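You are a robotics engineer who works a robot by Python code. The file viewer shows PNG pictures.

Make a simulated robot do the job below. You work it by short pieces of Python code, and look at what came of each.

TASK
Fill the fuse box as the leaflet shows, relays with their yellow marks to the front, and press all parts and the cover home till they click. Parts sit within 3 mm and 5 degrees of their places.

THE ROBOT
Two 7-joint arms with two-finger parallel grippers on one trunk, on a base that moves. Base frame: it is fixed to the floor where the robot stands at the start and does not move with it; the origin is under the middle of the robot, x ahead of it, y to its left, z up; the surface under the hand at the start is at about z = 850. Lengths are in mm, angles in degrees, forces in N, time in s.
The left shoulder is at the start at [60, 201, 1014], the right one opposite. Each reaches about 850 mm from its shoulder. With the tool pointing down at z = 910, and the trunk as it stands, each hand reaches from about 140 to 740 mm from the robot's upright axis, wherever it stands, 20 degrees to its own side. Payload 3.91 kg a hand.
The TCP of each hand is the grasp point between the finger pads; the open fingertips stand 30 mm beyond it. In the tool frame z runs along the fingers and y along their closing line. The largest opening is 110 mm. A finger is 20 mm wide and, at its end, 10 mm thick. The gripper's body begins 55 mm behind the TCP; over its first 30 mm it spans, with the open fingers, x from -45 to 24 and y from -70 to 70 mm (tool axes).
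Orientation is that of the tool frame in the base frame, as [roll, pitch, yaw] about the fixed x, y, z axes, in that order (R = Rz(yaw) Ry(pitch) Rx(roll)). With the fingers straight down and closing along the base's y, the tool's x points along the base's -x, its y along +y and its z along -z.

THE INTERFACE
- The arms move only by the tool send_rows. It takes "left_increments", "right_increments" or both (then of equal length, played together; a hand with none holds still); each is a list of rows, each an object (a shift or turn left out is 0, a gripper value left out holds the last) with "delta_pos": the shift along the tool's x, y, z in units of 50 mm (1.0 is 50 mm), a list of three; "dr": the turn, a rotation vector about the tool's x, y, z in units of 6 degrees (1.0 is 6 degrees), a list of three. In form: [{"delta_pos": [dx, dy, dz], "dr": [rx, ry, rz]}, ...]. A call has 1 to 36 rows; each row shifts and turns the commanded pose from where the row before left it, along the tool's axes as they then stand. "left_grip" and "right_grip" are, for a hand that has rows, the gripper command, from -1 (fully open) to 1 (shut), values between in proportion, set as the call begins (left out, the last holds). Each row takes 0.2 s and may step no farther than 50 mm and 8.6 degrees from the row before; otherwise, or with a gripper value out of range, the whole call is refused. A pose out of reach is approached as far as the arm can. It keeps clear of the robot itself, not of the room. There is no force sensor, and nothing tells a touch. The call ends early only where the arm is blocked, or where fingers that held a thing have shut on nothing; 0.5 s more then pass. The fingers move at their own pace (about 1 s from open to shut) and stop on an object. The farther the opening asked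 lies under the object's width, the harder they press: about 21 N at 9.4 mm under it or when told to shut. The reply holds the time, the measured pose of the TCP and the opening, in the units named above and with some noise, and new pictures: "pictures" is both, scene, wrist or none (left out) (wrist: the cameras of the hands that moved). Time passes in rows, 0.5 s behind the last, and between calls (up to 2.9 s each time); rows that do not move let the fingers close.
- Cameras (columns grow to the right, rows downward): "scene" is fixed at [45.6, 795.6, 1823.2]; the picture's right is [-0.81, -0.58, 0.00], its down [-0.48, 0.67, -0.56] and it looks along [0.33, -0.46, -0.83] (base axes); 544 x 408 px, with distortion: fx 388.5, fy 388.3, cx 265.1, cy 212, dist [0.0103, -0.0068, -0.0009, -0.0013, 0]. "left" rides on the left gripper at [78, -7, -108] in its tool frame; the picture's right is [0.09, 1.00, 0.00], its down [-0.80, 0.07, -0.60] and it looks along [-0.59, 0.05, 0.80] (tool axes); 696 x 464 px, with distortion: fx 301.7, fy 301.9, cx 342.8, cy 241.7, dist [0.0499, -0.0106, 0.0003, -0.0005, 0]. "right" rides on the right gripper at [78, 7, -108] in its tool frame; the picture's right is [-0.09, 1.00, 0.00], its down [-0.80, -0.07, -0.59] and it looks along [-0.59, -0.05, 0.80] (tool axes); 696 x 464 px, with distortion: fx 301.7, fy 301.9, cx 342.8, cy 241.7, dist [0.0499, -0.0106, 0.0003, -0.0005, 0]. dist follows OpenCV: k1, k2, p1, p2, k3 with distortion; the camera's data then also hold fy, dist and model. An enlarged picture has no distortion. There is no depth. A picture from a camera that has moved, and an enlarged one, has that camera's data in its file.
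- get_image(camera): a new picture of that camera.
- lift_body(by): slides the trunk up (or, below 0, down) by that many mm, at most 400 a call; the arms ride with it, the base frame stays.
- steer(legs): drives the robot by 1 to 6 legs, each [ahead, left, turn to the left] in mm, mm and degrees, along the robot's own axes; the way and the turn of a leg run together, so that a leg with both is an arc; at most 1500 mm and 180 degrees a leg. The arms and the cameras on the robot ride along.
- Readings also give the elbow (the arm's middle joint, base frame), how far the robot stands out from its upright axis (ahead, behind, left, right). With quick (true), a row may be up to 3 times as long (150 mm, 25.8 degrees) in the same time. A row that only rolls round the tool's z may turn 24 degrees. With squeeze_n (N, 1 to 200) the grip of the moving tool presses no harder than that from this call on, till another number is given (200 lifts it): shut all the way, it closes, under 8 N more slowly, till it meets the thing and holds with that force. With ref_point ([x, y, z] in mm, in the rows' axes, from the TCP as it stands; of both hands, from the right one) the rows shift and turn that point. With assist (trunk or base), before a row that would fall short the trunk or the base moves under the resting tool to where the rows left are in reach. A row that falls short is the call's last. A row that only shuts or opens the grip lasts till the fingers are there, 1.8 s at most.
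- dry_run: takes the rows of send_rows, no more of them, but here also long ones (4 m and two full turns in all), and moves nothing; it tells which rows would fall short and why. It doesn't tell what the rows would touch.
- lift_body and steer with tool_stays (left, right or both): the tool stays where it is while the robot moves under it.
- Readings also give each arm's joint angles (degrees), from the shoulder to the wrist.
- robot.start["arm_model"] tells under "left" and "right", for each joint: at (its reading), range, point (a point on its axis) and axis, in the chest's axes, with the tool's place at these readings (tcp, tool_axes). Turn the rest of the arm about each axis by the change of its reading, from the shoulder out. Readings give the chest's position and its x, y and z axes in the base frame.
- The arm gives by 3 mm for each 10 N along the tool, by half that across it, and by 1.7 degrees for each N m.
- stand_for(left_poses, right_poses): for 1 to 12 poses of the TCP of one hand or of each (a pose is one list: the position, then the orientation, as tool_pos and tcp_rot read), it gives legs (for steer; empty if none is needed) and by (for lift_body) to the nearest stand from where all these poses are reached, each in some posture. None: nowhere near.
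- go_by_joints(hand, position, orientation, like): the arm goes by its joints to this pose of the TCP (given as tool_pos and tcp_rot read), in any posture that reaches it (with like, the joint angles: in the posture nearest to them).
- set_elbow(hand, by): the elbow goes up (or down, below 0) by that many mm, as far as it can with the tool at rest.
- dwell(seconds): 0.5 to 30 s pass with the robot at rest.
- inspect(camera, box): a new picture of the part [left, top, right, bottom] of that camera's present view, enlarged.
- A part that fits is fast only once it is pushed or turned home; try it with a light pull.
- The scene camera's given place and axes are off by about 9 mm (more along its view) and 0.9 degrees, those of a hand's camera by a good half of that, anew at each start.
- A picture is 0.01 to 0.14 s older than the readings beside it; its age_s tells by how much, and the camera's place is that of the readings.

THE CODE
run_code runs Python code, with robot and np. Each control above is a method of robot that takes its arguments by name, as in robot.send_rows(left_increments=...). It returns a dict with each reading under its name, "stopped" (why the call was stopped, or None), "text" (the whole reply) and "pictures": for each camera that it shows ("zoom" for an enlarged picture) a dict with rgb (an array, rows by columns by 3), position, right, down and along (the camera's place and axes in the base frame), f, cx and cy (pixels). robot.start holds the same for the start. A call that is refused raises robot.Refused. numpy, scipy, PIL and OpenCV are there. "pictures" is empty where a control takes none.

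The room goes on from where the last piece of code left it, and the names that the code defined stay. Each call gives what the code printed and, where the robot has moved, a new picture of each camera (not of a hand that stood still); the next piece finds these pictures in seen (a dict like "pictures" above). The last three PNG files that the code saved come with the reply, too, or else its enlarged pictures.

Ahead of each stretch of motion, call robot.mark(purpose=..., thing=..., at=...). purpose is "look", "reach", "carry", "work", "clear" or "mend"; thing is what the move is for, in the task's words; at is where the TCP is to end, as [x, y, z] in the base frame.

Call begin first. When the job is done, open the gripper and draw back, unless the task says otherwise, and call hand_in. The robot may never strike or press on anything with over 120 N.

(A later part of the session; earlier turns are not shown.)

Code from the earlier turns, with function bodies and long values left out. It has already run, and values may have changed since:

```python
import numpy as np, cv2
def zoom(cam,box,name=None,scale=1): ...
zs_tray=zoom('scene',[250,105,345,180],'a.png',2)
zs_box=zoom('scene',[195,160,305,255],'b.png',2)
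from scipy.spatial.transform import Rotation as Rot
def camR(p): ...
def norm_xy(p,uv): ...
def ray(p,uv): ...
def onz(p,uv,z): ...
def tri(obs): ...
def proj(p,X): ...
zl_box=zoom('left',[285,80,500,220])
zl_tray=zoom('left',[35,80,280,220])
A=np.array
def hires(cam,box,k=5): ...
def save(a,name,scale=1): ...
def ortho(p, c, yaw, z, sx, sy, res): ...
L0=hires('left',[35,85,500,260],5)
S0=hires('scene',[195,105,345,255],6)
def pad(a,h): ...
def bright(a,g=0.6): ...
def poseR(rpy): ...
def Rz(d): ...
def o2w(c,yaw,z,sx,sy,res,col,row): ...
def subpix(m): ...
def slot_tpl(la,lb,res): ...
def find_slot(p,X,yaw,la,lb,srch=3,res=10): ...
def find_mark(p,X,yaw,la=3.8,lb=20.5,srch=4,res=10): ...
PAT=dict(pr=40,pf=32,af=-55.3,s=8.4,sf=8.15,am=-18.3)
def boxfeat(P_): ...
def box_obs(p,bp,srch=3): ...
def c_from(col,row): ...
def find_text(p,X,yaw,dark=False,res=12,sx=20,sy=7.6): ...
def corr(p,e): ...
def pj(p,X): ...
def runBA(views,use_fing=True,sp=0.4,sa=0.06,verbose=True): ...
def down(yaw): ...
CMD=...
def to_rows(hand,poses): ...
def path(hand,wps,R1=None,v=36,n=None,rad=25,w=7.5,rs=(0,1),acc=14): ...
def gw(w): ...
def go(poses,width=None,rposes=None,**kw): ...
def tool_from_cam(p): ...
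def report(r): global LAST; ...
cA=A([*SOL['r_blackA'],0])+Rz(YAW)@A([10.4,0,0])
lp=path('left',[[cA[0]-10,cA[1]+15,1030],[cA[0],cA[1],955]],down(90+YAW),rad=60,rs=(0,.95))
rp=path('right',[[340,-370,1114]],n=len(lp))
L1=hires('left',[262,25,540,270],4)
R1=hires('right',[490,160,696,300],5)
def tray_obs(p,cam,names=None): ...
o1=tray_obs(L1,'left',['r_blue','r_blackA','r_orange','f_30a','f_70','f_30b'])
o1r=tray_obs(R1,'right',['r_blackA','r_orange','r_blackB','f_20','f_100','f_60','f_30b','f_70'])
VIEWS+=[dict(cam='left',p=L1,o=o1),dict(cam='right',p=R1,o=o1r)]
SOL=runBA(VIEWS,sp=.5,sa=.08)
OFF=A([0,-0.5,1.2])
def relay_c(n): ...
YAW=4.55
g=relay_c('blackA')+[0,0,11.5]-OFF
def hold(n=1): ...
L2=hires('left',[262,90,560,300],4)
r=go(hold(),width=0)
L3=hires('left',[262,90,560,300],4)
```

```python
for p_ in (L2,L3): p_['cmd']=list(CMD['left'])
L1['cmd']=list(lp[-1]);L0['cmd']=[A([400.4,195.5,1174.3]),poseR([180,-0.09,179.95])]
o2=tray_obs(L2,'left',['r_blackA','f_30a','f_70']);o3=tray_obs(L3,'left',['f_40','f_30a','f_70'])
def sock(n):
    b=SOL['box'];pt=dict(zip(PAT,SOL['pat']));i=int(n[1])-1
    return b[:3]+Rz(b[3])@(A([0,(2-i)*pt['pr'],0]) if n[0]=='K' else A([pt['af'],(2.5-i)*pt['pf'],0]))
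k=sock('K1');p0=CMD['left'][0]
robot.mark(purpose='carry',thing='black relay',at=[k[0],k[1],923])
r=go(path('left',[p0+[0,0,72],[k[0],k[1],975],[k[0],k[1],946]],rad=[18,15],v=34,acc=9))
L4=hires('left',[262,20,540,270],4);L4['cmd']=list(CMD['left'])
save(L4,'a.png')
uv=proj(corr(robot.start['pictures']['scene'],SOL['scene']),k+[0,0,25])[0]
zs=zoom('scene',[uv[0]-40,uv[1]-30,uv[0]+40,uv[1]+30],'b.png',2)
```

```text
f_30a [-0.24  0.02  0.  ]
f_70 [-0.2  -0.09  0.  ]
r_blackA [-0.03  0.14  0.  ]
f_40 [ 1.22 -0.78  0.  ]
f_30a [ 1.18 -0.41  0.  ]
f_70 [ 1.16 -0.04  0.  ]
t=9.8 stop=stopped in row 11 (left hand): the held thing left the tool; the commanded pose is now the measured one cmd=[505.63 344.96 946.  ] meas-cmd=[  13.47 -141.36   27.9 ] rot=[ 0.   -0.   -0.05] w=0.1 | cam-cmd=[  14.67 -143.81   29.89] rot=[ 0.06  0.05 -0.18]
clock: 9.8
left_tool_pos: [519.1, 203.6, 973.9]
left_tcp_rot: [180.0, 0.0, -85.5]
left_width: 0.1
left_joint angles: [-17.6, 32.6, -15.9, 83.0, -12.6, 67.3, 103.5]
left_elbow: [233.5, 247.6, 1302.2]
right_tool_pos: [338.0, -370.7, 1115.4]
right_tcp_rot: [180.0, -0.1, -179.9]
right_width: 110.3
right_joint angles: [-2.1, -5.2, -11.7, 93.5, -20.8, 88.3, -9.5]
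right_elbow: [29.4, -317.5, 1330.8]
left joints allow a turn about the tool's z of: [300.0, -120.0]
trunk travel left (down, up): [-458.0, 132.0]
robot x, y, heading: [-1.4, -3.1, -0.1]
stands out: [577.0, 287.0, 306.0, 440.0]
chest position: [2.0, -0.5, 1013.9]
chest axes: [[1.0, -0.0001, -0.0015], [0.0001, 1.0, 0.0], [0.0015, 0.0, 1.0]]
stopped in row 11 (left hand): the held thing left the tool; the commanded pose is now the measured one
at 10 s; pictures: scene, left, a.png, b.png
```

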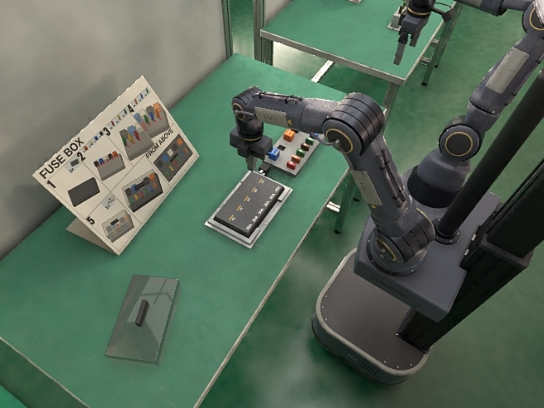

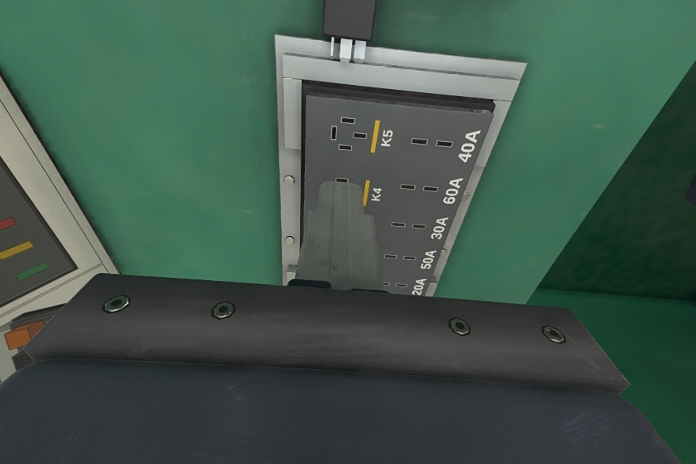

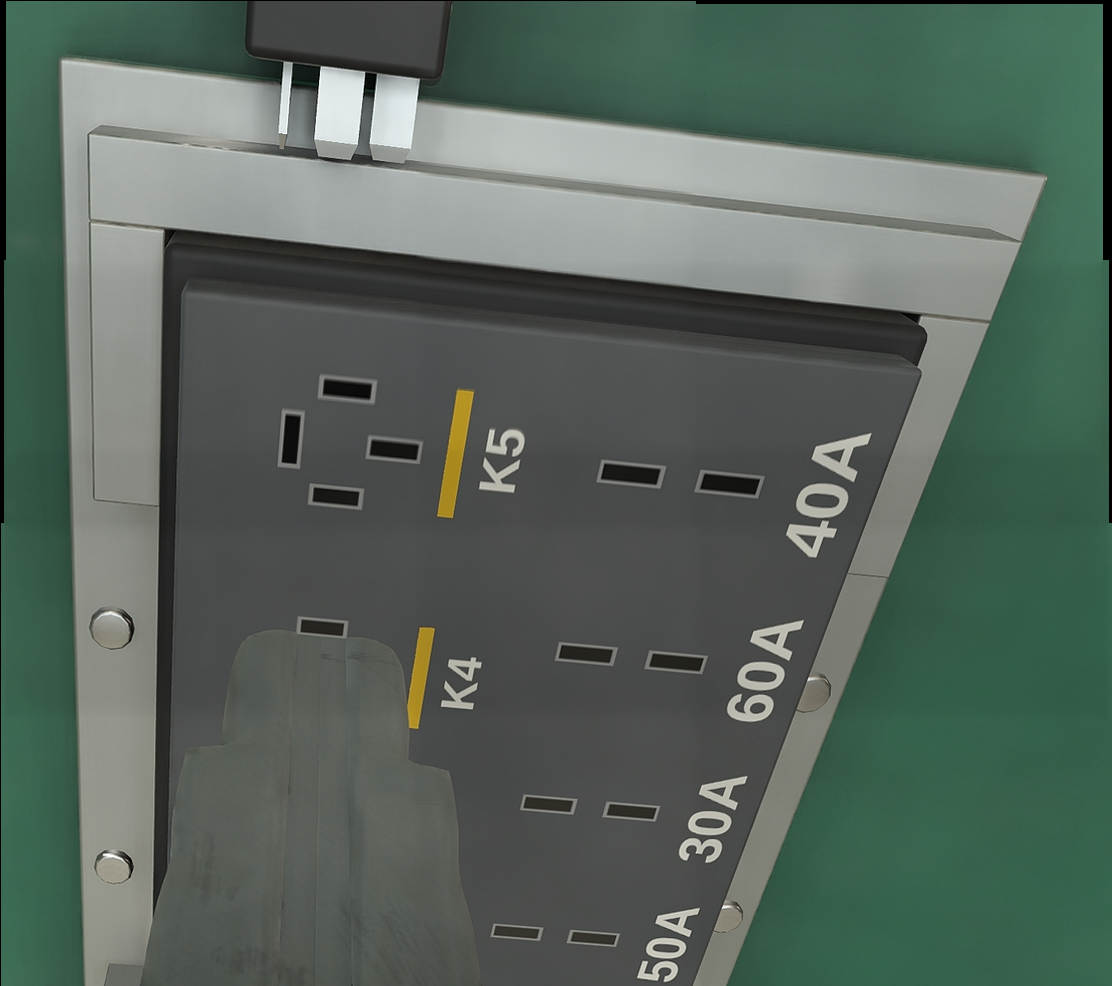

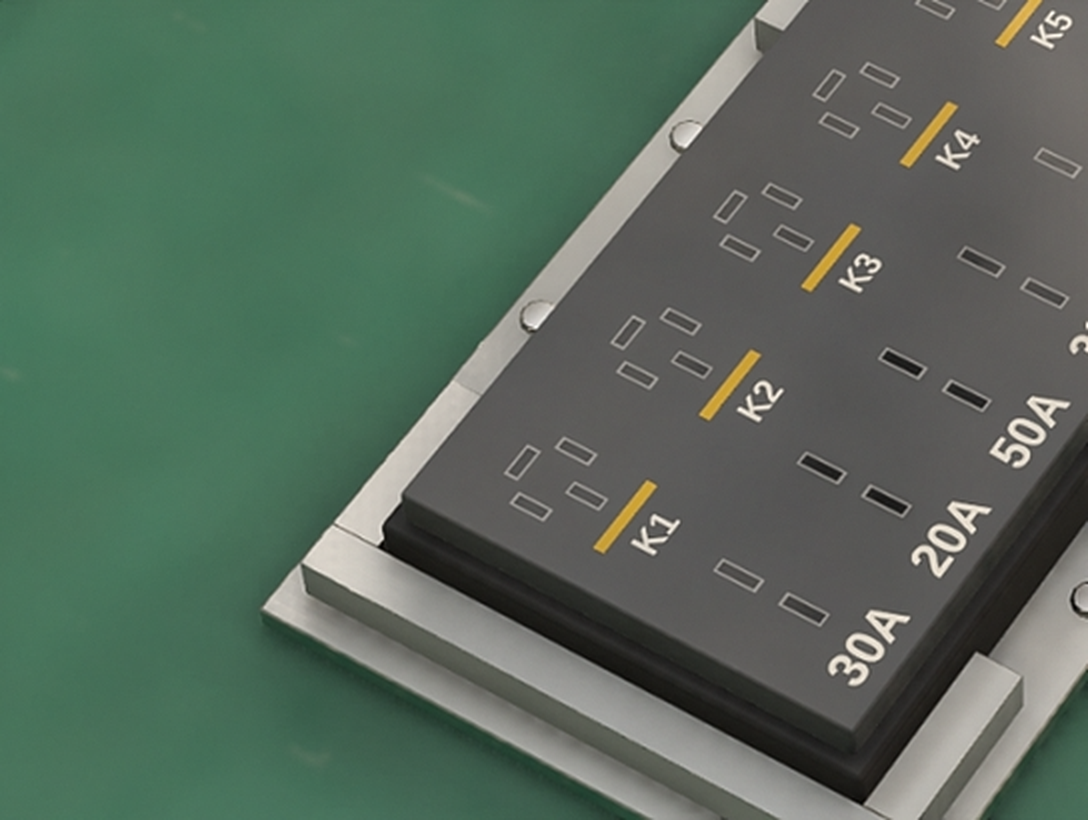

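```python
CMD['left']=[p0,down(90+YAW)]
for q,Q in path('left',[p0+[0,0,72],[k[0],k[1],975],[k[0],k[1],946]],rad=[18,15],v=34,acc=9): print(q-p0)
CMD['left']=[A([519.1,203.6,973.9]),poseR([180,0,-85.5])];L4['cmd']=list(CMD['left'])
za=zoom('scene',[240,110,335,185],'a.png',2)
zb=zoom('scene',[245,150,295,188],'b.png',2)
zc=zoom('left',[290,0,410,80],'c.png',1.5)
```

```text
[0.   0.   3.04]
[ 0.    0.   12.17]
[ 0.    0.   27.37]
[ 0.    0.   48.67]
[-1.16 12.47 69.97]
[-4.2  45.02 71.48]
[-7.25 77.72 71.11]
[-10.3  110.43  70.73]
[-13.35 143.13  70.35]
[-16.39 175.84  69.98]
[-19.44 208.55  69.6 ]
[-22.49 241.25  69.22]
[-25.54 273.96  68.85]
[-28.08 301.21  68.53]
[-30.   321.73  64.61]
[-30.54 327.52  51.4 ]
[-30.54 327.52  42.27]
[-30.54 327.52  39.23]
at 10 s; pictures: a.png, b.png, c.png
```

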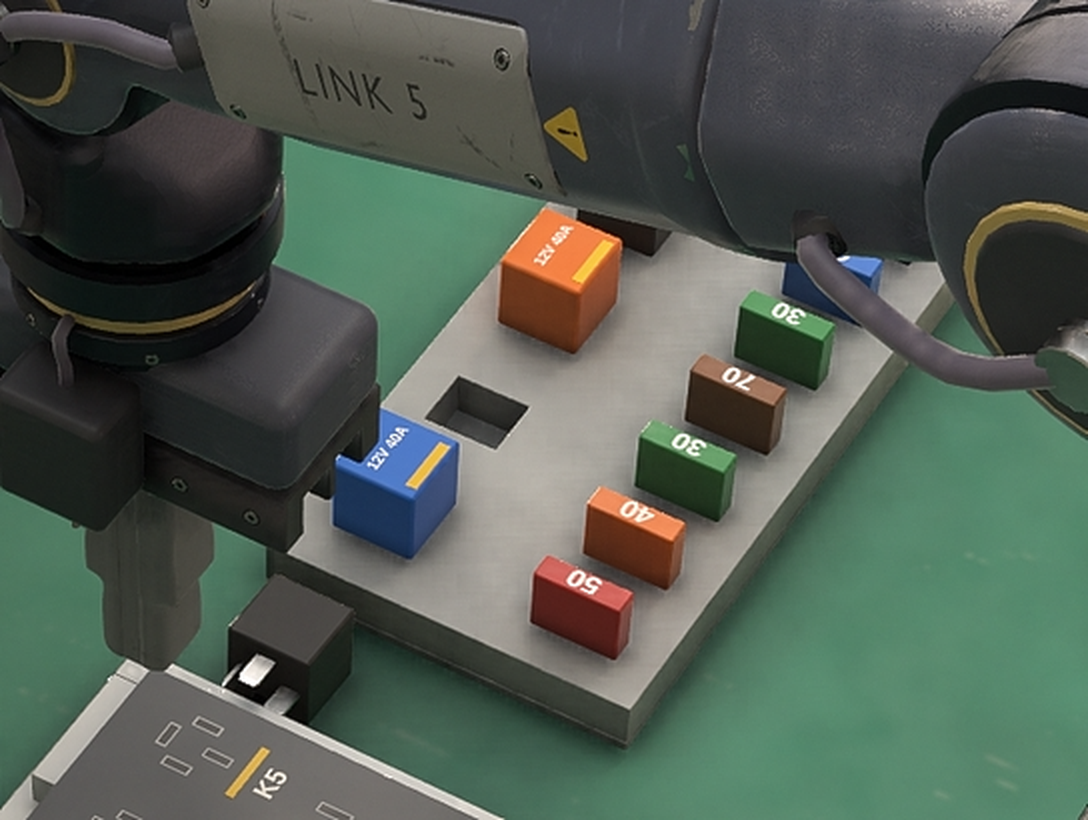

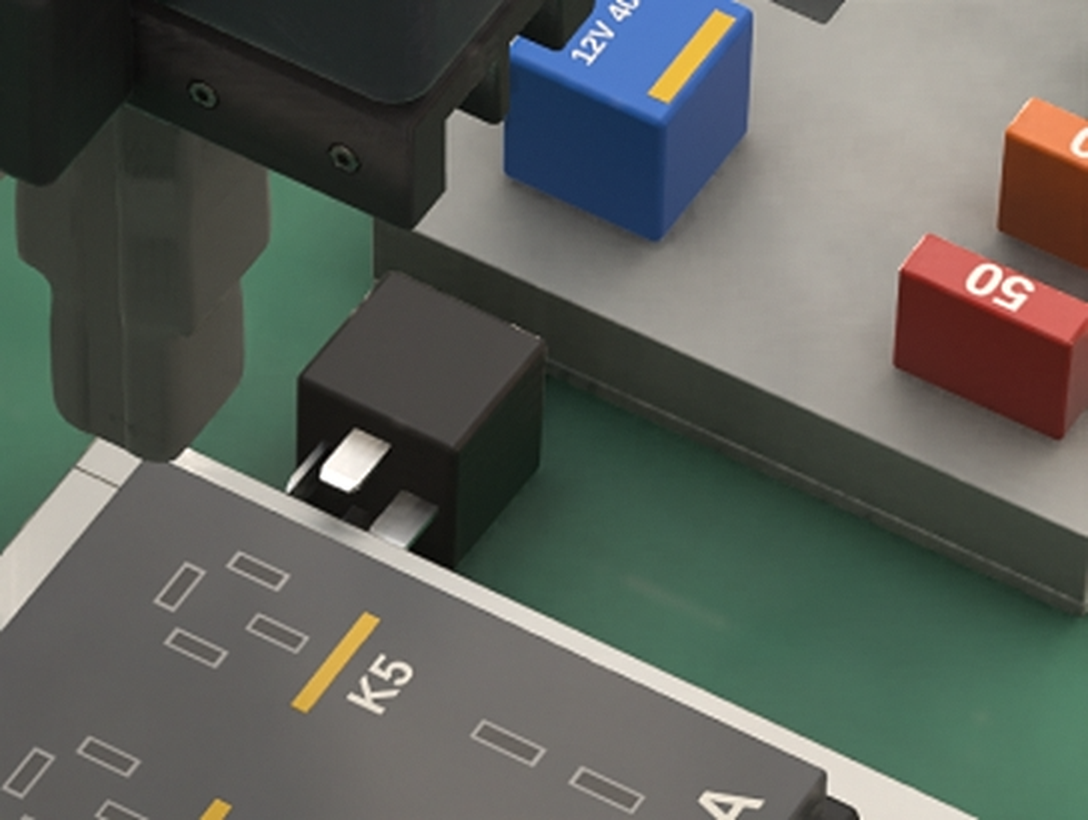

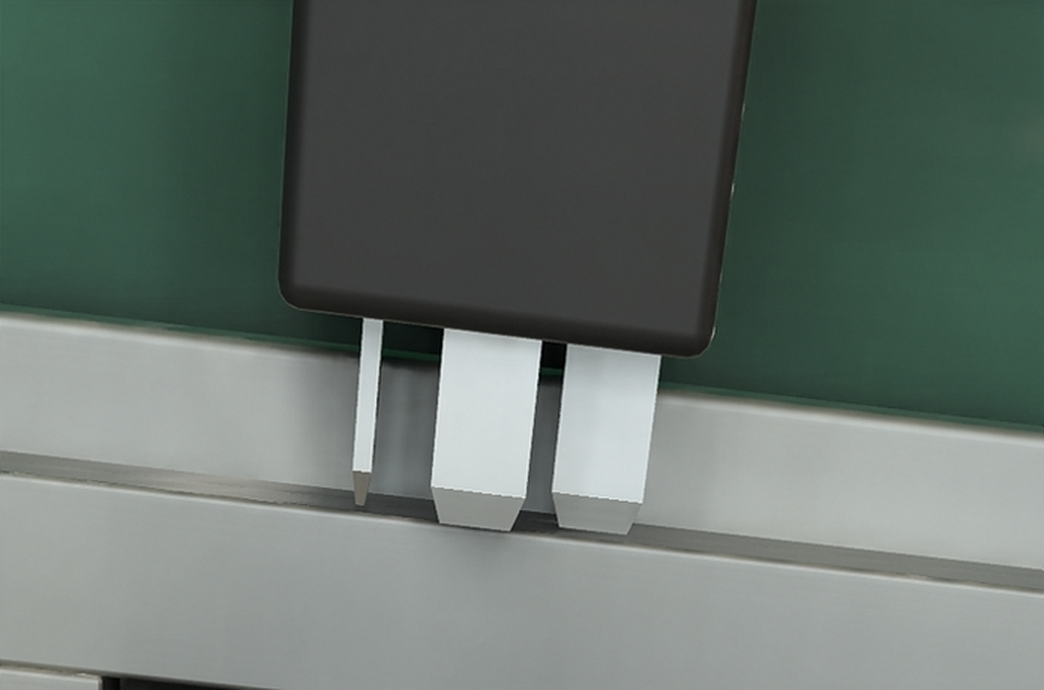

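```python
S1=hires('scene',[195,105,345,255],6)
print('S0');_=tray_obs(S0,'scene',['r_orange','f_50','f_40','f_30a','f_70','f_30b'])
print('S1');oS1=tray_obs(S1,'scene',['r_blue','r_orange','f_50','f_40','f_30a','f_70','f_30b'])
o4=box_obs(corr(L4,SOL['left']),SOL['box'],4);print(len(o4))
L4b=hires('left',[262,0,420,100],4)
VIEWS+=[dict(cam='left',p=L2,o=o2),dict(cam='left',p=L3,o=o3),dict(cam='left',p=L4,o={a:b for a,b in o4.items() if a not in('K4m','K4e')})]
SOL=runBA(VIEWS,sp=.7,sa=.08,verbose=2)
for i,v in enumerate(VIEWS):
    if v['cam']=='left':
        c,Rc=tool_from_cam(corr(v['p'],SOL[f'v{i}']));p,R=v['p']['cmd']
        print(i,c-p,np.degrees(Rot.from_matrix(Rc@R.T).as_rotvec()))
R2=hires('right',[490,160,696,300],5)
_=tray_obs(R1,'right',['r_orange','r_blackB','f_20','f_70']);_=tray_obs(R2,'right',['r_orange','r_blackB','f_20','f_70'])
save(R2,'a.png');save(L4b,'b.png',1.5)
d=cv2.absdiff(S0['rgb'],S1['rgb']);save((d.astype(int)*3).clip(0,255).astype(np.uint8),'c.png')
```

```text
S0
r_orange [-0.05  0.2   0.  ]
f_50 [-0.06  0.16  0.  ]
f_40 [-0.09  0.2   0.  ]
f_30a [-0.1   0.22  0.  ]
f_70 [-0.17  0.24  0.  ]
f_30b [-0.07  0.18  0.  ]
S1
r_orange [-0.05  0.13  0.  ]
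f_50 [-0.06  0.15  0.  ]
f_40 [-0.09  0.19  0.  ]
f_30a [-0.1   0.22  0.  ]
f_70 [-0.17  0.24  0.  ]
f_30b [-0.07  0.18  0.  ]
15
left [ 1.36  1.56  4.32 -0.17  0.14 -0.67] +- [0.35 0.44 0.97 0.08 0.1  0.1 ]
box [512.44 265.52 886.66   4.53] +- [0.51 0.58 0.99 0.11]
pat [ 39.94  31.95 -54.81   8.3    8.12 -18.2 ] +- [0.08 0.06 0.11 0.02 0.02 0.05]
zr [896.19] +- [0.98]
zf [891.41] +- [0.97]
v0 [ 0.33 -0.23  0.14 -0.01 -0.   -0.  ] +- 
v1 [ 0.11  0.48  0.31 -0.01  0.01  0.03] +- 
v2 [-0.06  0.12  0.08  0.01  0.   -0.  ] +- 
v3 [-0.35 -0.11 -0.55  0.    0.01 -0.03] +- 
v4 [ 0.03 -0.49 -0.2   0.03  0.02 -0.03] +- 
v5 [-0.24 -0.23  0.38  0.01 -0.01  0.01] +- 
v6 [ 0.27  0.34 -0.77 -0.02  0.01  0.01] +- 
v7 [ 0.36 -0.14  0.14  0.03  0.01 -0.01] +- 
rms [0.06 0.1  0.07 0.03 0.03 0.02 0.06 0.08] cam shift in tool [-3.68  1.7   2.54]
0 [ 0.11 -0.2   0.43] [ 0.01  0.   -0.05]
3 [ 0.21 -0.98  1.98] [ 0.11 -0.19 -0.08]
5 [0.12 0.25 2.44] [ 0.05 -0.06 -0.15]
6 [-0.49 -0.31  2.29] [ 0.18 -0.02 -0.17]
7 [ 0.82 -2.98  1.84] [ 0.09  0.05 -0.12]
r_orange [1.09 0.09 0.  ]
r_blackB [ 1.07 -0.    0.  ]
f_70 [1.07 0.08 0.  ]
f_20 [ 0.96 -0.08  0.  ]
r_orange [1.1  0.09 0.  ]
r_blackB [1.07 0.   0.  ]
f_70 [1.09 0.07 0.  ]
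f_20 [ 0.97 -0.09  0.  ]
at 10 s; pictures: a.png, b.png, c.png
```

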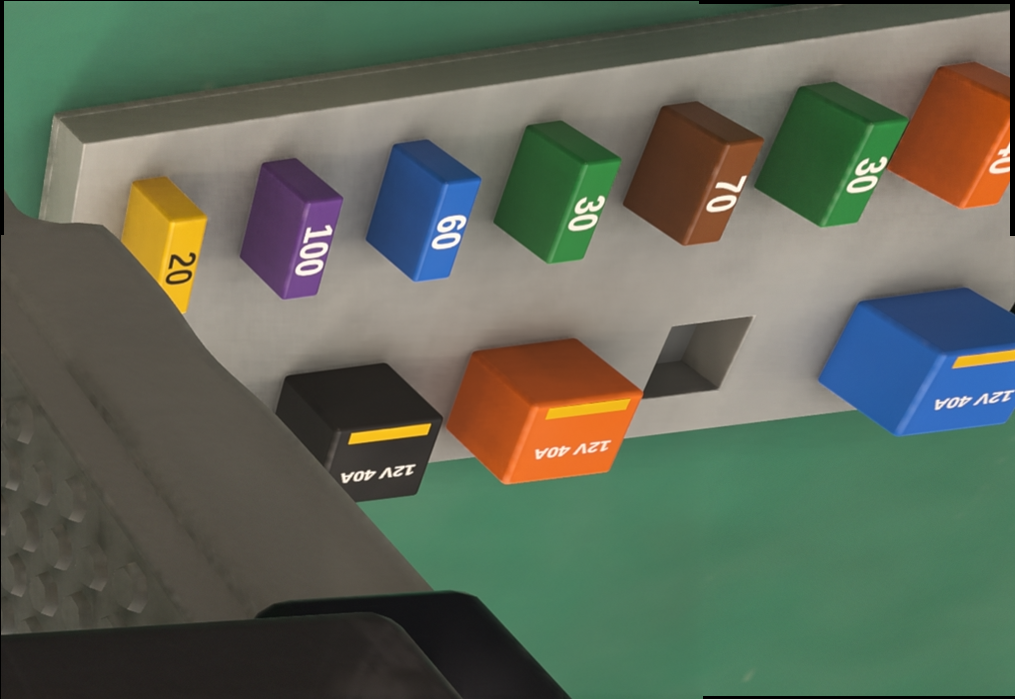

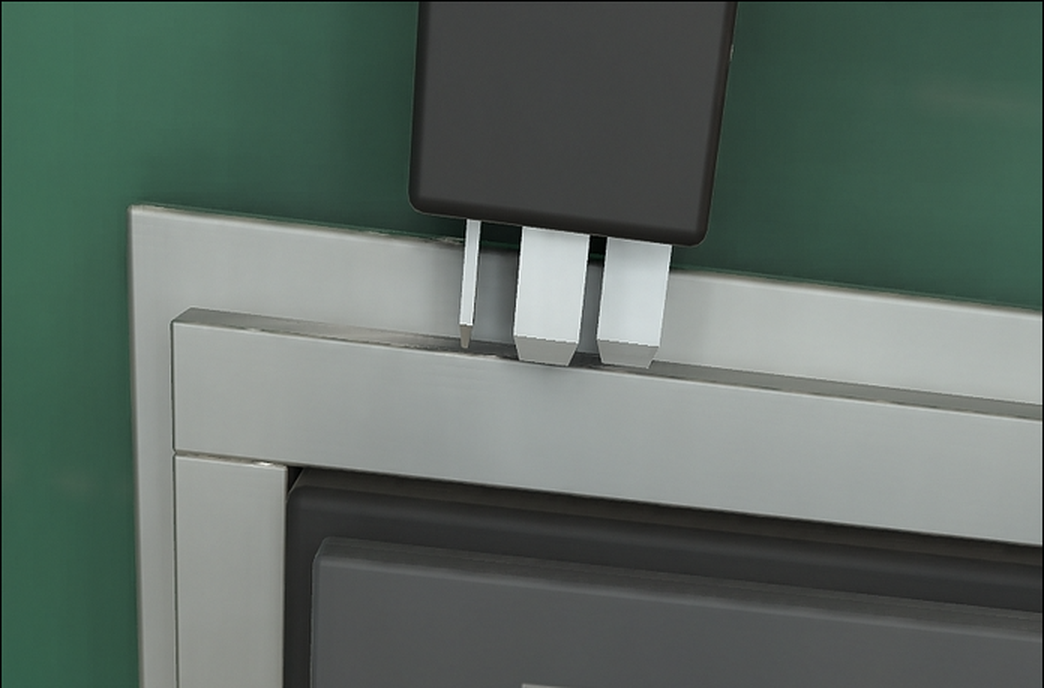

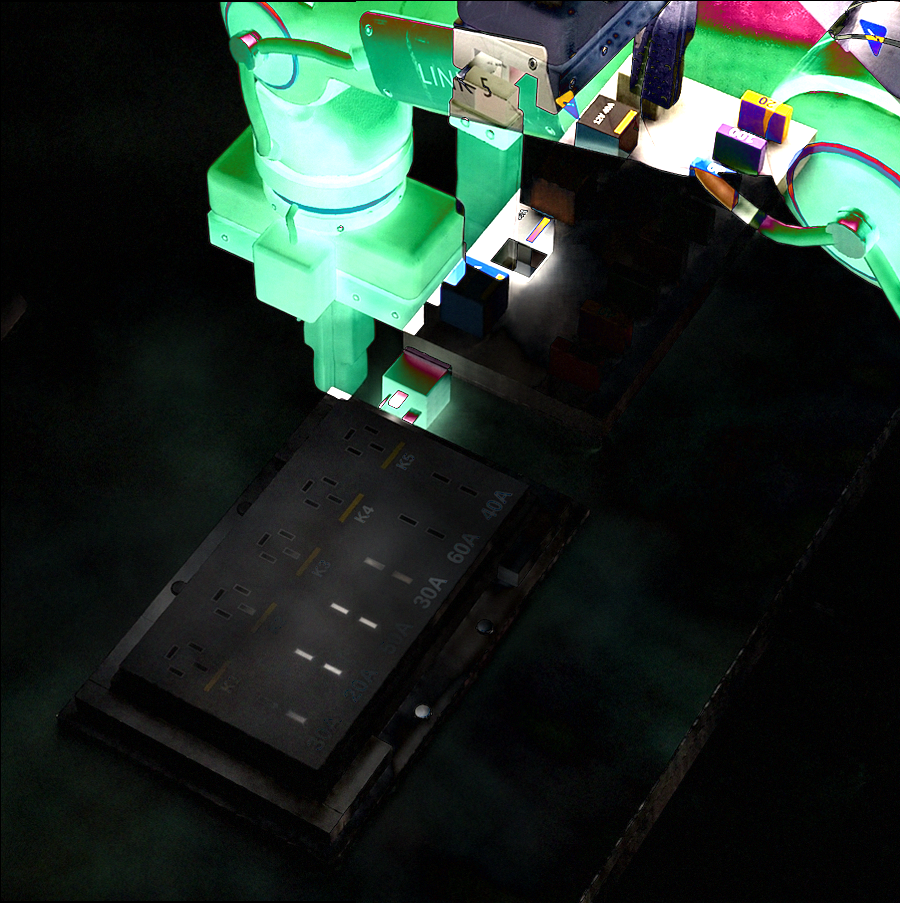

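```python
qS=corr(corr(zb,SOL['v2']),SOL['scene']);qL=corr(corr(L4b,SOL['v7']),SOL['left'])
print(tri([(qS,A([297,378])/2),(qL,A([408,212])/1.5)]));print(tri([(qS,A([455,445])/2),(qL,A([706,248])/1.5)]))
print('pin tip',tri([(qS,A([336,487])/2),(qL,A([545,363])/1.5)]))
def loc(X): return Rz(SOL['box'][3]).T@(X-A([*SOL['box'][:2],0]))
for uv in[(392,268),(546,340),(455,445),(297,378)]: X=onz(qS,A(uv)/2,879.5);print(X,loc(X))
q4=corr(corr(L4,SOL['v7']),SOL['left']);qsb=corr(corr(zs_box,SOL['v2']),SOL['scene']);qlb=corr(corr(zl_box,SOL['v0']),SOL['left'])
X=tri([(qsb,A([914,256])/2),(qlb,[28,46]),(q4,[1047,178])]);print('plate',X,loc(X[0]))
X=tri([(qsb,A([889,243])/2),(qlb,[47,71]),(q4,[1021,241])]);print('wall',X,loc(X[0]))
X=tri([(qsb,A([829,223])/2),(qlb,[85,130]),(q4,[921,371])]);print('boxtop corner',X,loc(X[0]))
X=tri([(qsb,A([841,238])/2),(q4,[928,333])]);print('ledge corner',X,loc(X[0]))
qst=corr(corr(zs_tray,SOL['v2']),SOL['scene']);qlt=corr(corr(zl_tray,SOL['v0']),SOL['left'])
X=tri([(qst,A([519,765])/2),(qlt,[628,110])]);print('tray',X,loc(X[0]))
X=tri([(qst,A([517,803])/2),(qlt,[638,100])]);print('tray foot',X,loc(X[0]))
save(np.hstack([ortho(qS,[522,135],YAW,879.5,70,70,9),ortho(qL,[522,135],YAW,879.5,70,70,9)]),'a.png')
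save(hires('scene',[215,75,325,185],5),'b.png',1.5)
save(hires('scene',[370,0,480,80],6),'c.png',1.5)
```

```text
(array([539.93, 140.86, 880.63]), [0.46, 0.46])
(array([512.75, 138.72, 882.08]), [0.31, 0.31])
pin tip (array([525.39, 151.  , 875.69]), [0.41, 0.41])
[541.54 114.11 879.5 ] [  17.04 -153.24  879.5 ]
[514.86 112.23 879.5 ] [  -9.71 -153.    879.5 ]
[513.8  136.69 879.5 ] [  -8.83 -128.53  879.5 ]
[540.12 139.84 879.5 ] [  17.66 -127.48  879.5 ]
plate (array([412.02, 133.14, 855.39]), [0.22, 0.28, 0.2]) [-110.57 -124.03  855.39]
wall (array([417.85, 141.84, 867.37]), [0.16, 0.35, 0.45]) [-104.07 -115.82  867.37]
boxtop corner (array([433.23, 159.33, 885.47]), [0.42, 0.54, 0.2]) [-87.36 -99.59 885.47]
ledge corner (array([429.67, 155.68, 875.36]), [0.08, 0.08]) [ -91.2  -102.95  875.36]
tray (array([433.47,  89.31, 868.82]), [0.02, 0.02]) [ -92.65 -169.41  868.82]
tray foot (array([432.55,  90.21, 853.39]), [0.21, 0.21]) [ -93.5  -168.44  853.39]
at 10 s; pictures: a.png, b.png, c.png
```

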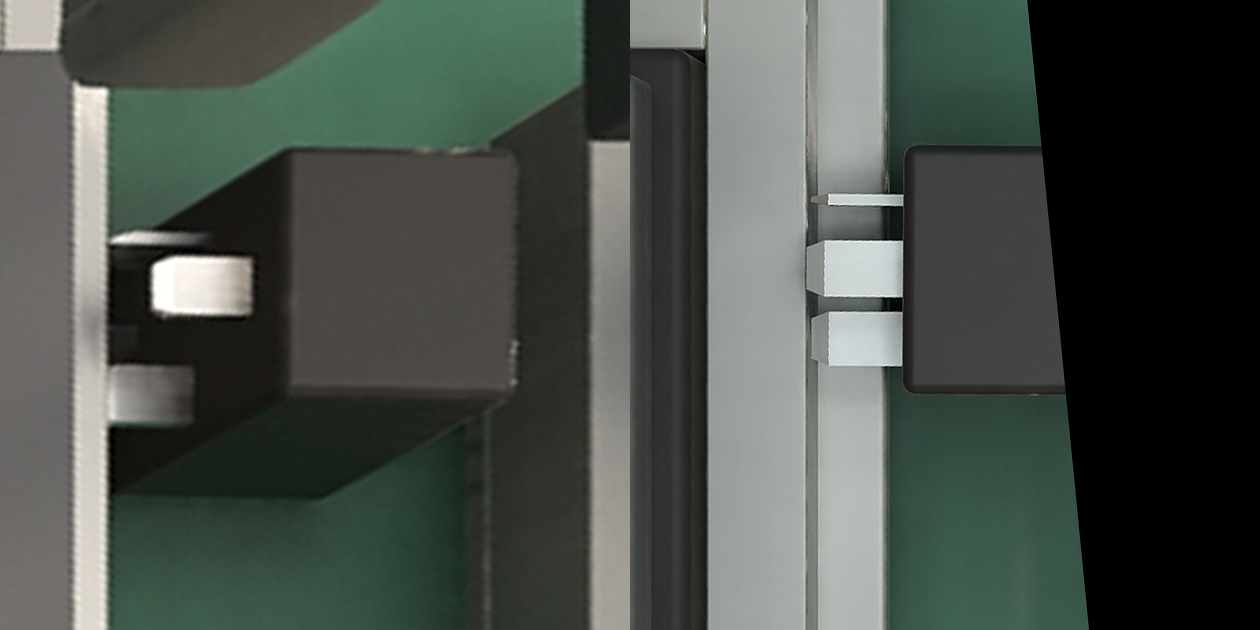

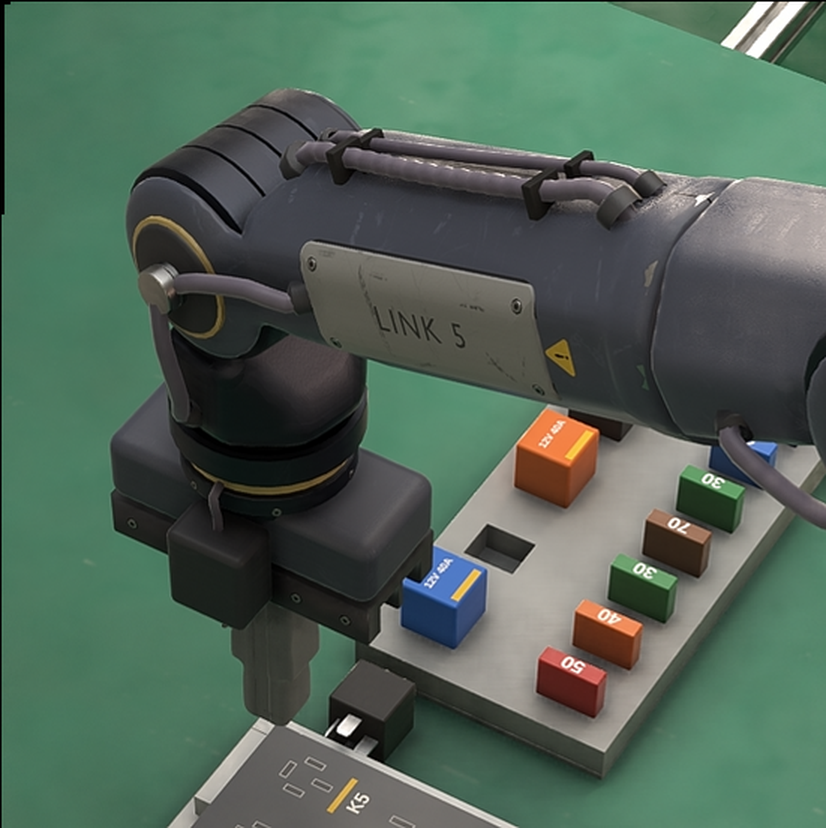

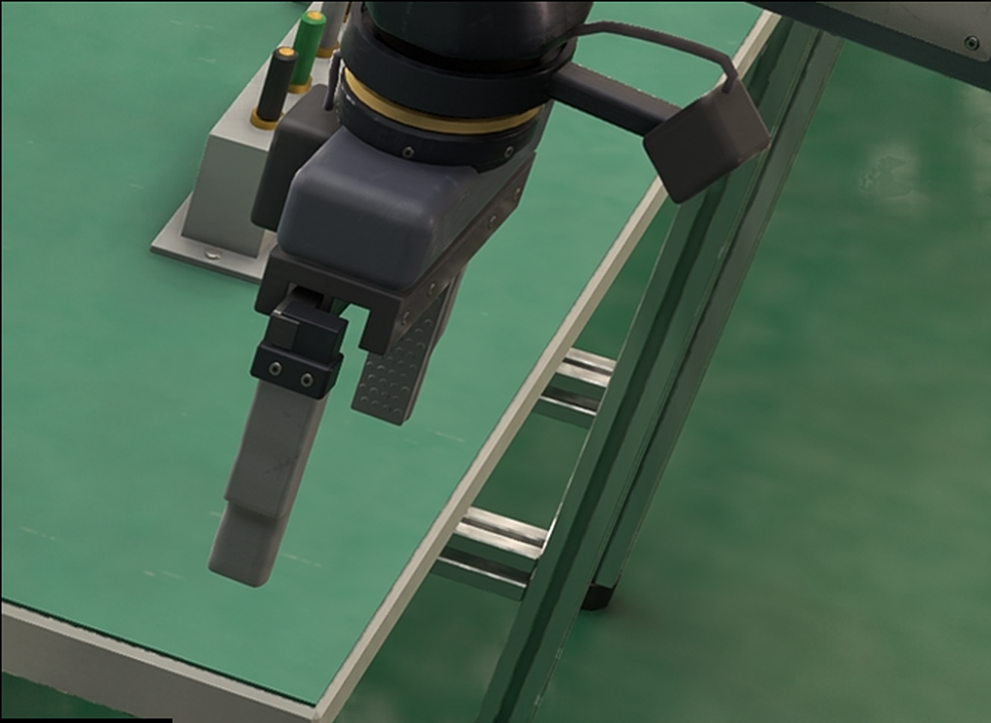

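```python
def tilt(t,yaw=None):
    yaw=YAW if yaw is None else yaw
    return Rz(yaw)@Rot.from_euler('x',t,degrees=True).as_matrix()@down(90)
for z in(881,):
    e=[loc(onz(qL,A(uv)/1.5,z-0.4)) for uv in[(414,100),(723,120),(440,216),(690,245)]];print(A(e))
    e=[loc(onz(qS,A(uv)/2,z-0.4)) for uv in[(392,268),(546,340),(455,445),(297,378)]];print(A(e),np.mean(e,0))
sc=corr(robot.start['pictures']['scene'],SOL['scene'])
print('leaflet foot',onz(sc,(119,253),853),onz(sc,(198,155),853))
def wl(a,b,z): return A([*SOL['box'][:2],0])+Rz(SOL['box'][3])@A([a,b,z])
OFF=A([0,-0.3,2.1])
Rg=tilt(37);tip=wl(4.2,-139.3+0.8,867-5.4);g=tip-30*Rg[:,2]-OFF;print(g)
Rp=tilt(-53);pp=sock('K1')+Rz(YAW)@A([0,-5.4,11.7])-30*Rp[:,2]-OFF;print(pp)
seq=[(g+[0,0,40],Rg),(g,Rg),(g+[0,0,70],Rg),((g+pp)/2+[0,0,65],tilt(-8)),(pp+[0,0,35],Rp),(pp-[0,0,10],Rp)]
print(robot.dry_run(left_increments=to_rows('left',seq))['text'])
```

```text
[[  17.91 -134.55  880.6 ]
 [  -9.6  -135.82  880.6 ]
 [  15.03 -126.21  880.6 ]
 [  -8.08 -126.26  880.6 ]]
[[  16.52 -152.39  880.6 ]
 [ -10.2  -152.15  880.6 ]
 [  -9.32 -127.71  880.6 ]
 [  17.14 -126.65  880.6 ]] [   3.54 -139.72  880.6 ]
leaflet foot [680.56 603.79 853.  ] [749.74 195.59 853.  ]
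[529.01 110.09 883.46]
[504.65 363.96 914.31]
every row is in reach
at 10 s; pictures: scene
```

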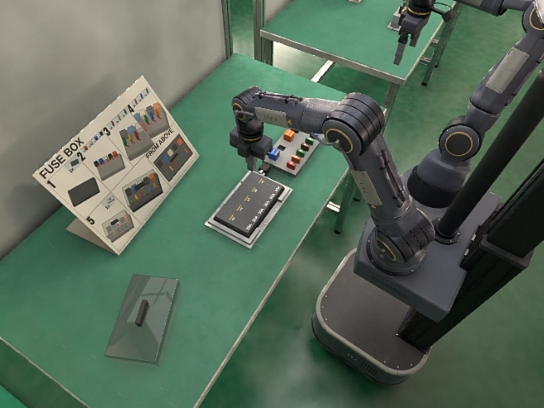

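```python
CMD['left']=[A([519.5,202.3,973.8]),down(90+YAW)]
tip=wl(4.2,-138.9+0.8,867-5.4);g=tip-30*Rg[:,2]-OFF
robot.mark(purpose='mend',thing='fallen black relay',at=g.tolist())
r=go(path('left',[g+[0,5,60],g+[0,0,30]],Rg,v=25,rad=25,acc=9,w=6),width=46);print(r['left_joint angles'])
def snap(box,k=4):
    p=hires('left',box,k);p['cmd']=list(CMD['left']);return p
L5=snap([270,110,620,300])
save(L5,'a.png')
zs=zoom('scene',[235,110,335,195],'b.png',2)
```

```text
t=12.3 stop=None cmd=[528.98 110.48 913.46] meas-cmd=[0.02 1.52 0.84] rot=[ 0.02 -0.24  0.27] w=46.5 | cam-cmd=[-1.26  0.46  1.1 ] rot=[ 0.01 -0.18 -0.03]
[-38.7, 59.6, -24.9, 72.1, -29.7, 79.6, 128.8]
at 12 s; pictures: scene, left, a.png, b.png
```

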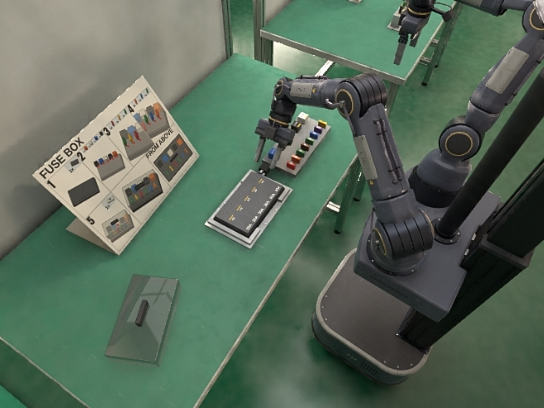

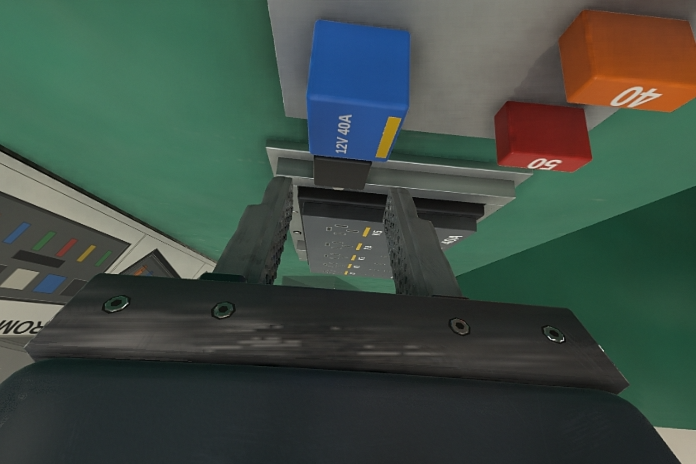

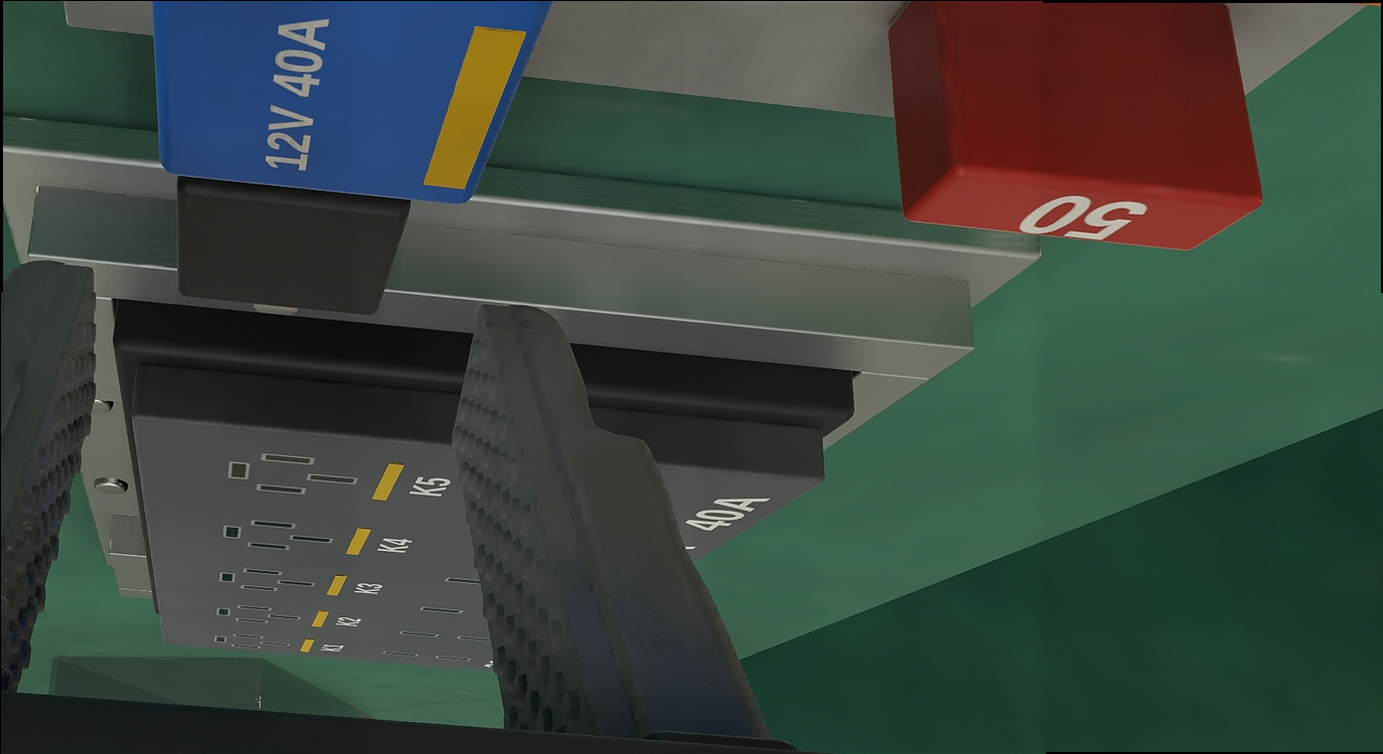

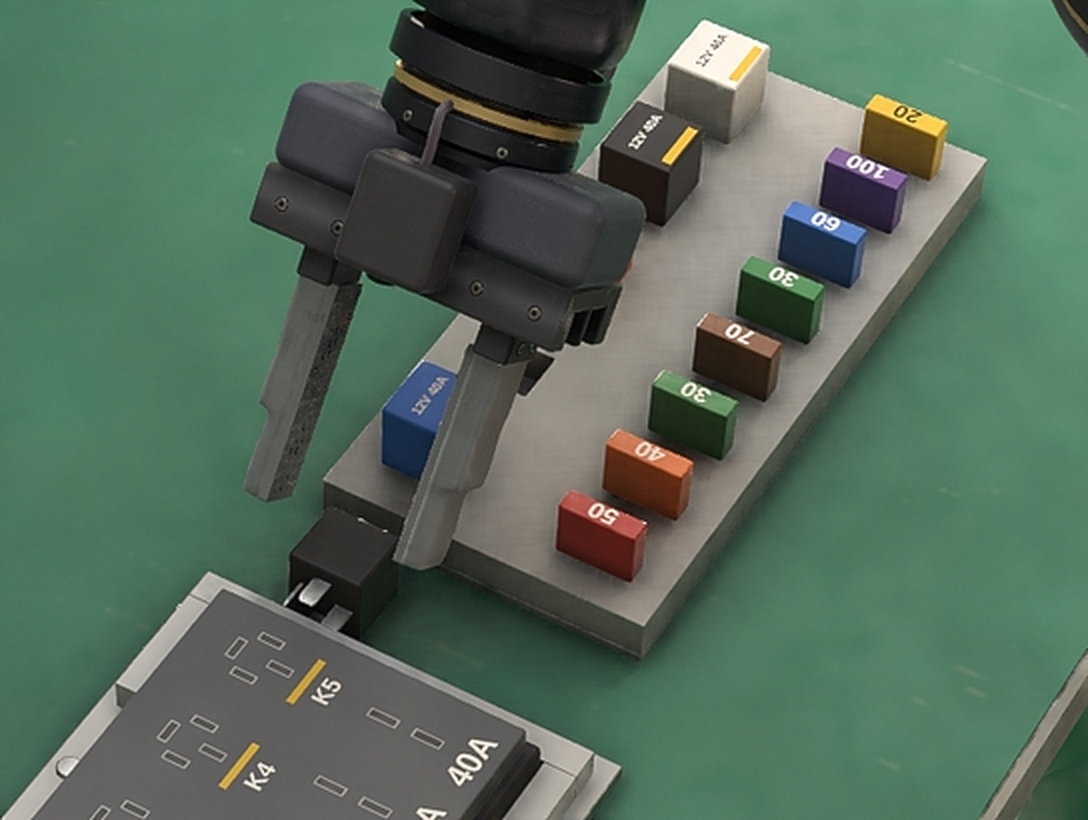

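```python
o5=box_obs(corr(L5,SOL['left']),SOL['box'],5);print(list(o5));o5.update(tray_obs(L5,'left',['r_blue']))
VIEWS.append(dict(cam='left',p=L5,o=o5))
s=runBA(VIEWS,False,sp=.7,sa=.08,verbose=2)
SOL=runBA(VIEWS,sp=.7,sa=.08,verbose=2)
def viewoffs():
    for i,v in enumerate(VIEWS):
        if v['cam']=='left':
            c,Rc=tool_from_cam(corr(v['p'],SOL[f'v{i}']));p,R=v['p']['cmd']
            print(i,c-p,np.degrees(Rot.from_matrix(Rc@R.T).as_rotvec()))
viewoffs()
R3=hires('right',[520,160,696,380],4);save(R3,'a.png')
q5=corr(corr(L5,SOL['v8']),SOL['left']);print(q5['position'],pj(corr(corr(R3,SOL['v4']),SOL['right']),q5['position']))
print([loc(onz(q5,uv,880.6)) for uv in[(190,297),(370,314),(179,240),(396,255)]])
```

```text
['K1n', 'K2n', 'K3n', 'K3m', 'K4n', 'K4s', 'K4w', 'K4e', 'K4m', 'K5n', 'K5s', 'K5w', 'K5e', 'K5m']
r_blue [-1.45  1.62  0.  ]
left [ 1.8   3.03  1.3  -0.16  0.1  -0.55] +- [0.72 1.02 1.1  0.06 0.1  0.11]
box [512.23 265.42 889.38   4.42] +- [0.61 0.57 1.35 0.13]
pat [ 40.    32.   -54.88   8.31   8.13 -18.2 ] +- [0.09 0.07 0.12 0.02 0.02 0.05]
zr [898.97] +- [1.33]
zf [894.2] +- [1.33]
v0 [ 0.08 -0.16  0.13 -0.01 -0.03 -0.03] +- 
v1 [ 0.23  0.67  0.36 -0.02  0.01  0.03] +- 
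v2 [-0.08  0.1   0.06  0.01  0.01 -0.  ] +- 
v3 [-0.03 -0.18 -0.22  0.    0.03 -0.04] +- 
v4 [-0.11 -0.63 -0.33  0.04  0.02 -0.02] +- 
v5 [ 0.11 -0.32  0.67  0.01 -0.01  0.  ] +- 
v6 [ 0.52  0.27 -0.65 -0.01  0.02  0.01] +- 
v7 [ 0.32 -0.04  0.6   0.02  0.01 -0.03] +- 
v8 [-1.07  0.66 -0.47 -0.02 -0.02  0.06] +- 
rms [0.06 0.1  0.07 0.03 0.04 0.03 0.04 0.08 0.09] cam shift in tool [-3.03  2.08 -0.75]
left [ 1.37  1.81  3.38 -0.18  0.13 -0.61] +- [0.35 0.42 0.87 0.06 0.1  0.09]
box [512.32 265.52 887.4    4.49] +- [0.48 0.55 0.78 0.11]
pat [ 39.96  31.96 -54.82   8.3    8.12 -18.18] +- [0.08 0.06 0.11 0.02 0.02 0.05]
zr [897.] +- [0.78]
zf [892.21] +- [0.78]
v0 [ 0.43 -0.15  0.22  0.   -0.02 -0.03] +- 
v1 [ 0.12  0.55  0.34 -0.01  0.01  0.03] +- 
v2 [-0.07  0.11  0.07  0.01  0.01 -0.  ] +- 
v3 [-0.08  0.02 -0.3  -0.    0.03 -0.04] +- 
v4 [ 0.02 -0.56 -0.25  0.03  0.02 -0.03] +- 
v5 [ 0.05 -0.08  0.58  0.   -0.01  0.01] +- 
v6 [ 0.49  0.48 -0.68 -0.02  0.02  0.01] +- 
v7 [ 0.46 -0.01  0.45  0.02  0.01 -0.02] +- 
v8 [-0.89 -0.04 -1.34 -0.02 -0.01  0.06] +- 
rms [0.06 0.1  0.07 0.03 0.03 0.03 0.05 0.08 0.09] cam shift in tool [-3.33  1.68  1.65]
0 [ 0.19 -0.15  0.39] [-0.03  0.01 -0.04]
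3 [-0.14 -0.77  1.87] [ 0.12 -0.18 -0.06]
5 [-0.23  0.45  2.37] [ 0.05 -0.06 -0.14]
6 [-0.76 -0.17  2.3 ] [ 0.18 -0.01 -0.17]
7 [ 0.66 -2.72  1.67] [ 0.09  0.05 -0.11]
8 [-0.19 -0.67  1.52] [ 0.02 -0.12 -0.06]
[543.7  -13.04 954.98] [546.67 472.67]
[array([  16.9 , -131.04,  880.6 ]), array([  -7.7 , -131.08,  880.6 ]), array([  18.19, -146.2 ,  880.6 ]), array([  -8.61, -147.74,  880.6 ])]
at 12 s; pictures: a.png
```

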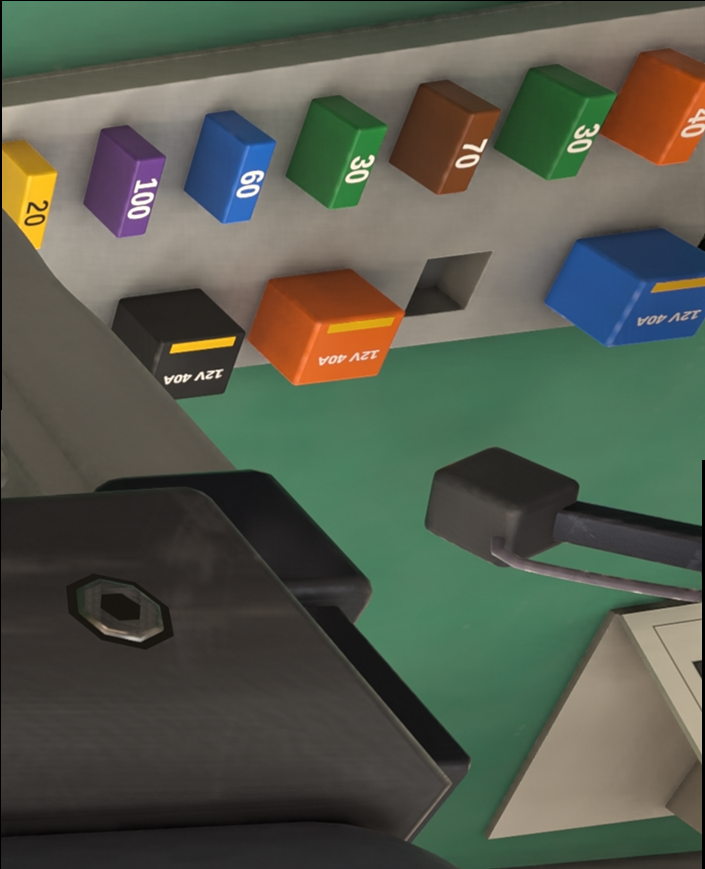

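```python
OFF=A([-0.2,-0.3,2.0])
tip=wl(4.4,-138.9+0.8,868.3-5.6);g=tip-30*Rg[:,2]-OFF
robot.mark(purpose='mend',thing='fallen black relay',at=g.tolist())
go(path('left',[g],v=10,acc=6))
r=go(hold(),width=0)
G1=snap([280,130,410,250],4)
if r['left_width']>24:
    r=go(path('left',[g+[0,0,18]],v=6,acc=4))
G2=snap([280,130,410,250],4)
save(bright(np.vstack([G1['rgb'],G2['rgb']])),'a.png')
zs=zoom('scene',[235,130,305,185],'b.png',2)
```

```text
t=13.5 stop=None cmd=[529.15 110.49 884.66] meas-cmd=[-1.95  0.11  1.84] rot=[ 0.02 -0.24  0.27] w=46.5 | cam-cmd=[-1.47  0.14  2.18] rot=[ 0.01 -0.22  0.04]
t=14.5 stop=None cmd=[529.15 110.49 884.66] meas-cmd=[-0.55  0.71  0.84] rot=[ 0.11 -0.07  0.19] w=27.1 | cam-cmd=[-1.3   0.27  1.77] rot=[ 0.07 -0.08  0.1 ]
t=15.9 stop=None cmd=[529.15 110.49 902.66] meas-cmd=[-2.05 -1.59  1.64] rot=[ 0.11 -0.07  0.19] w=27.1 | cam-cmd=[-1.45 -1.21  3.06] rot=[ 0.19  0.03 -0.04]
at 16 s; pictures: scene, left, a.png, b.png
```

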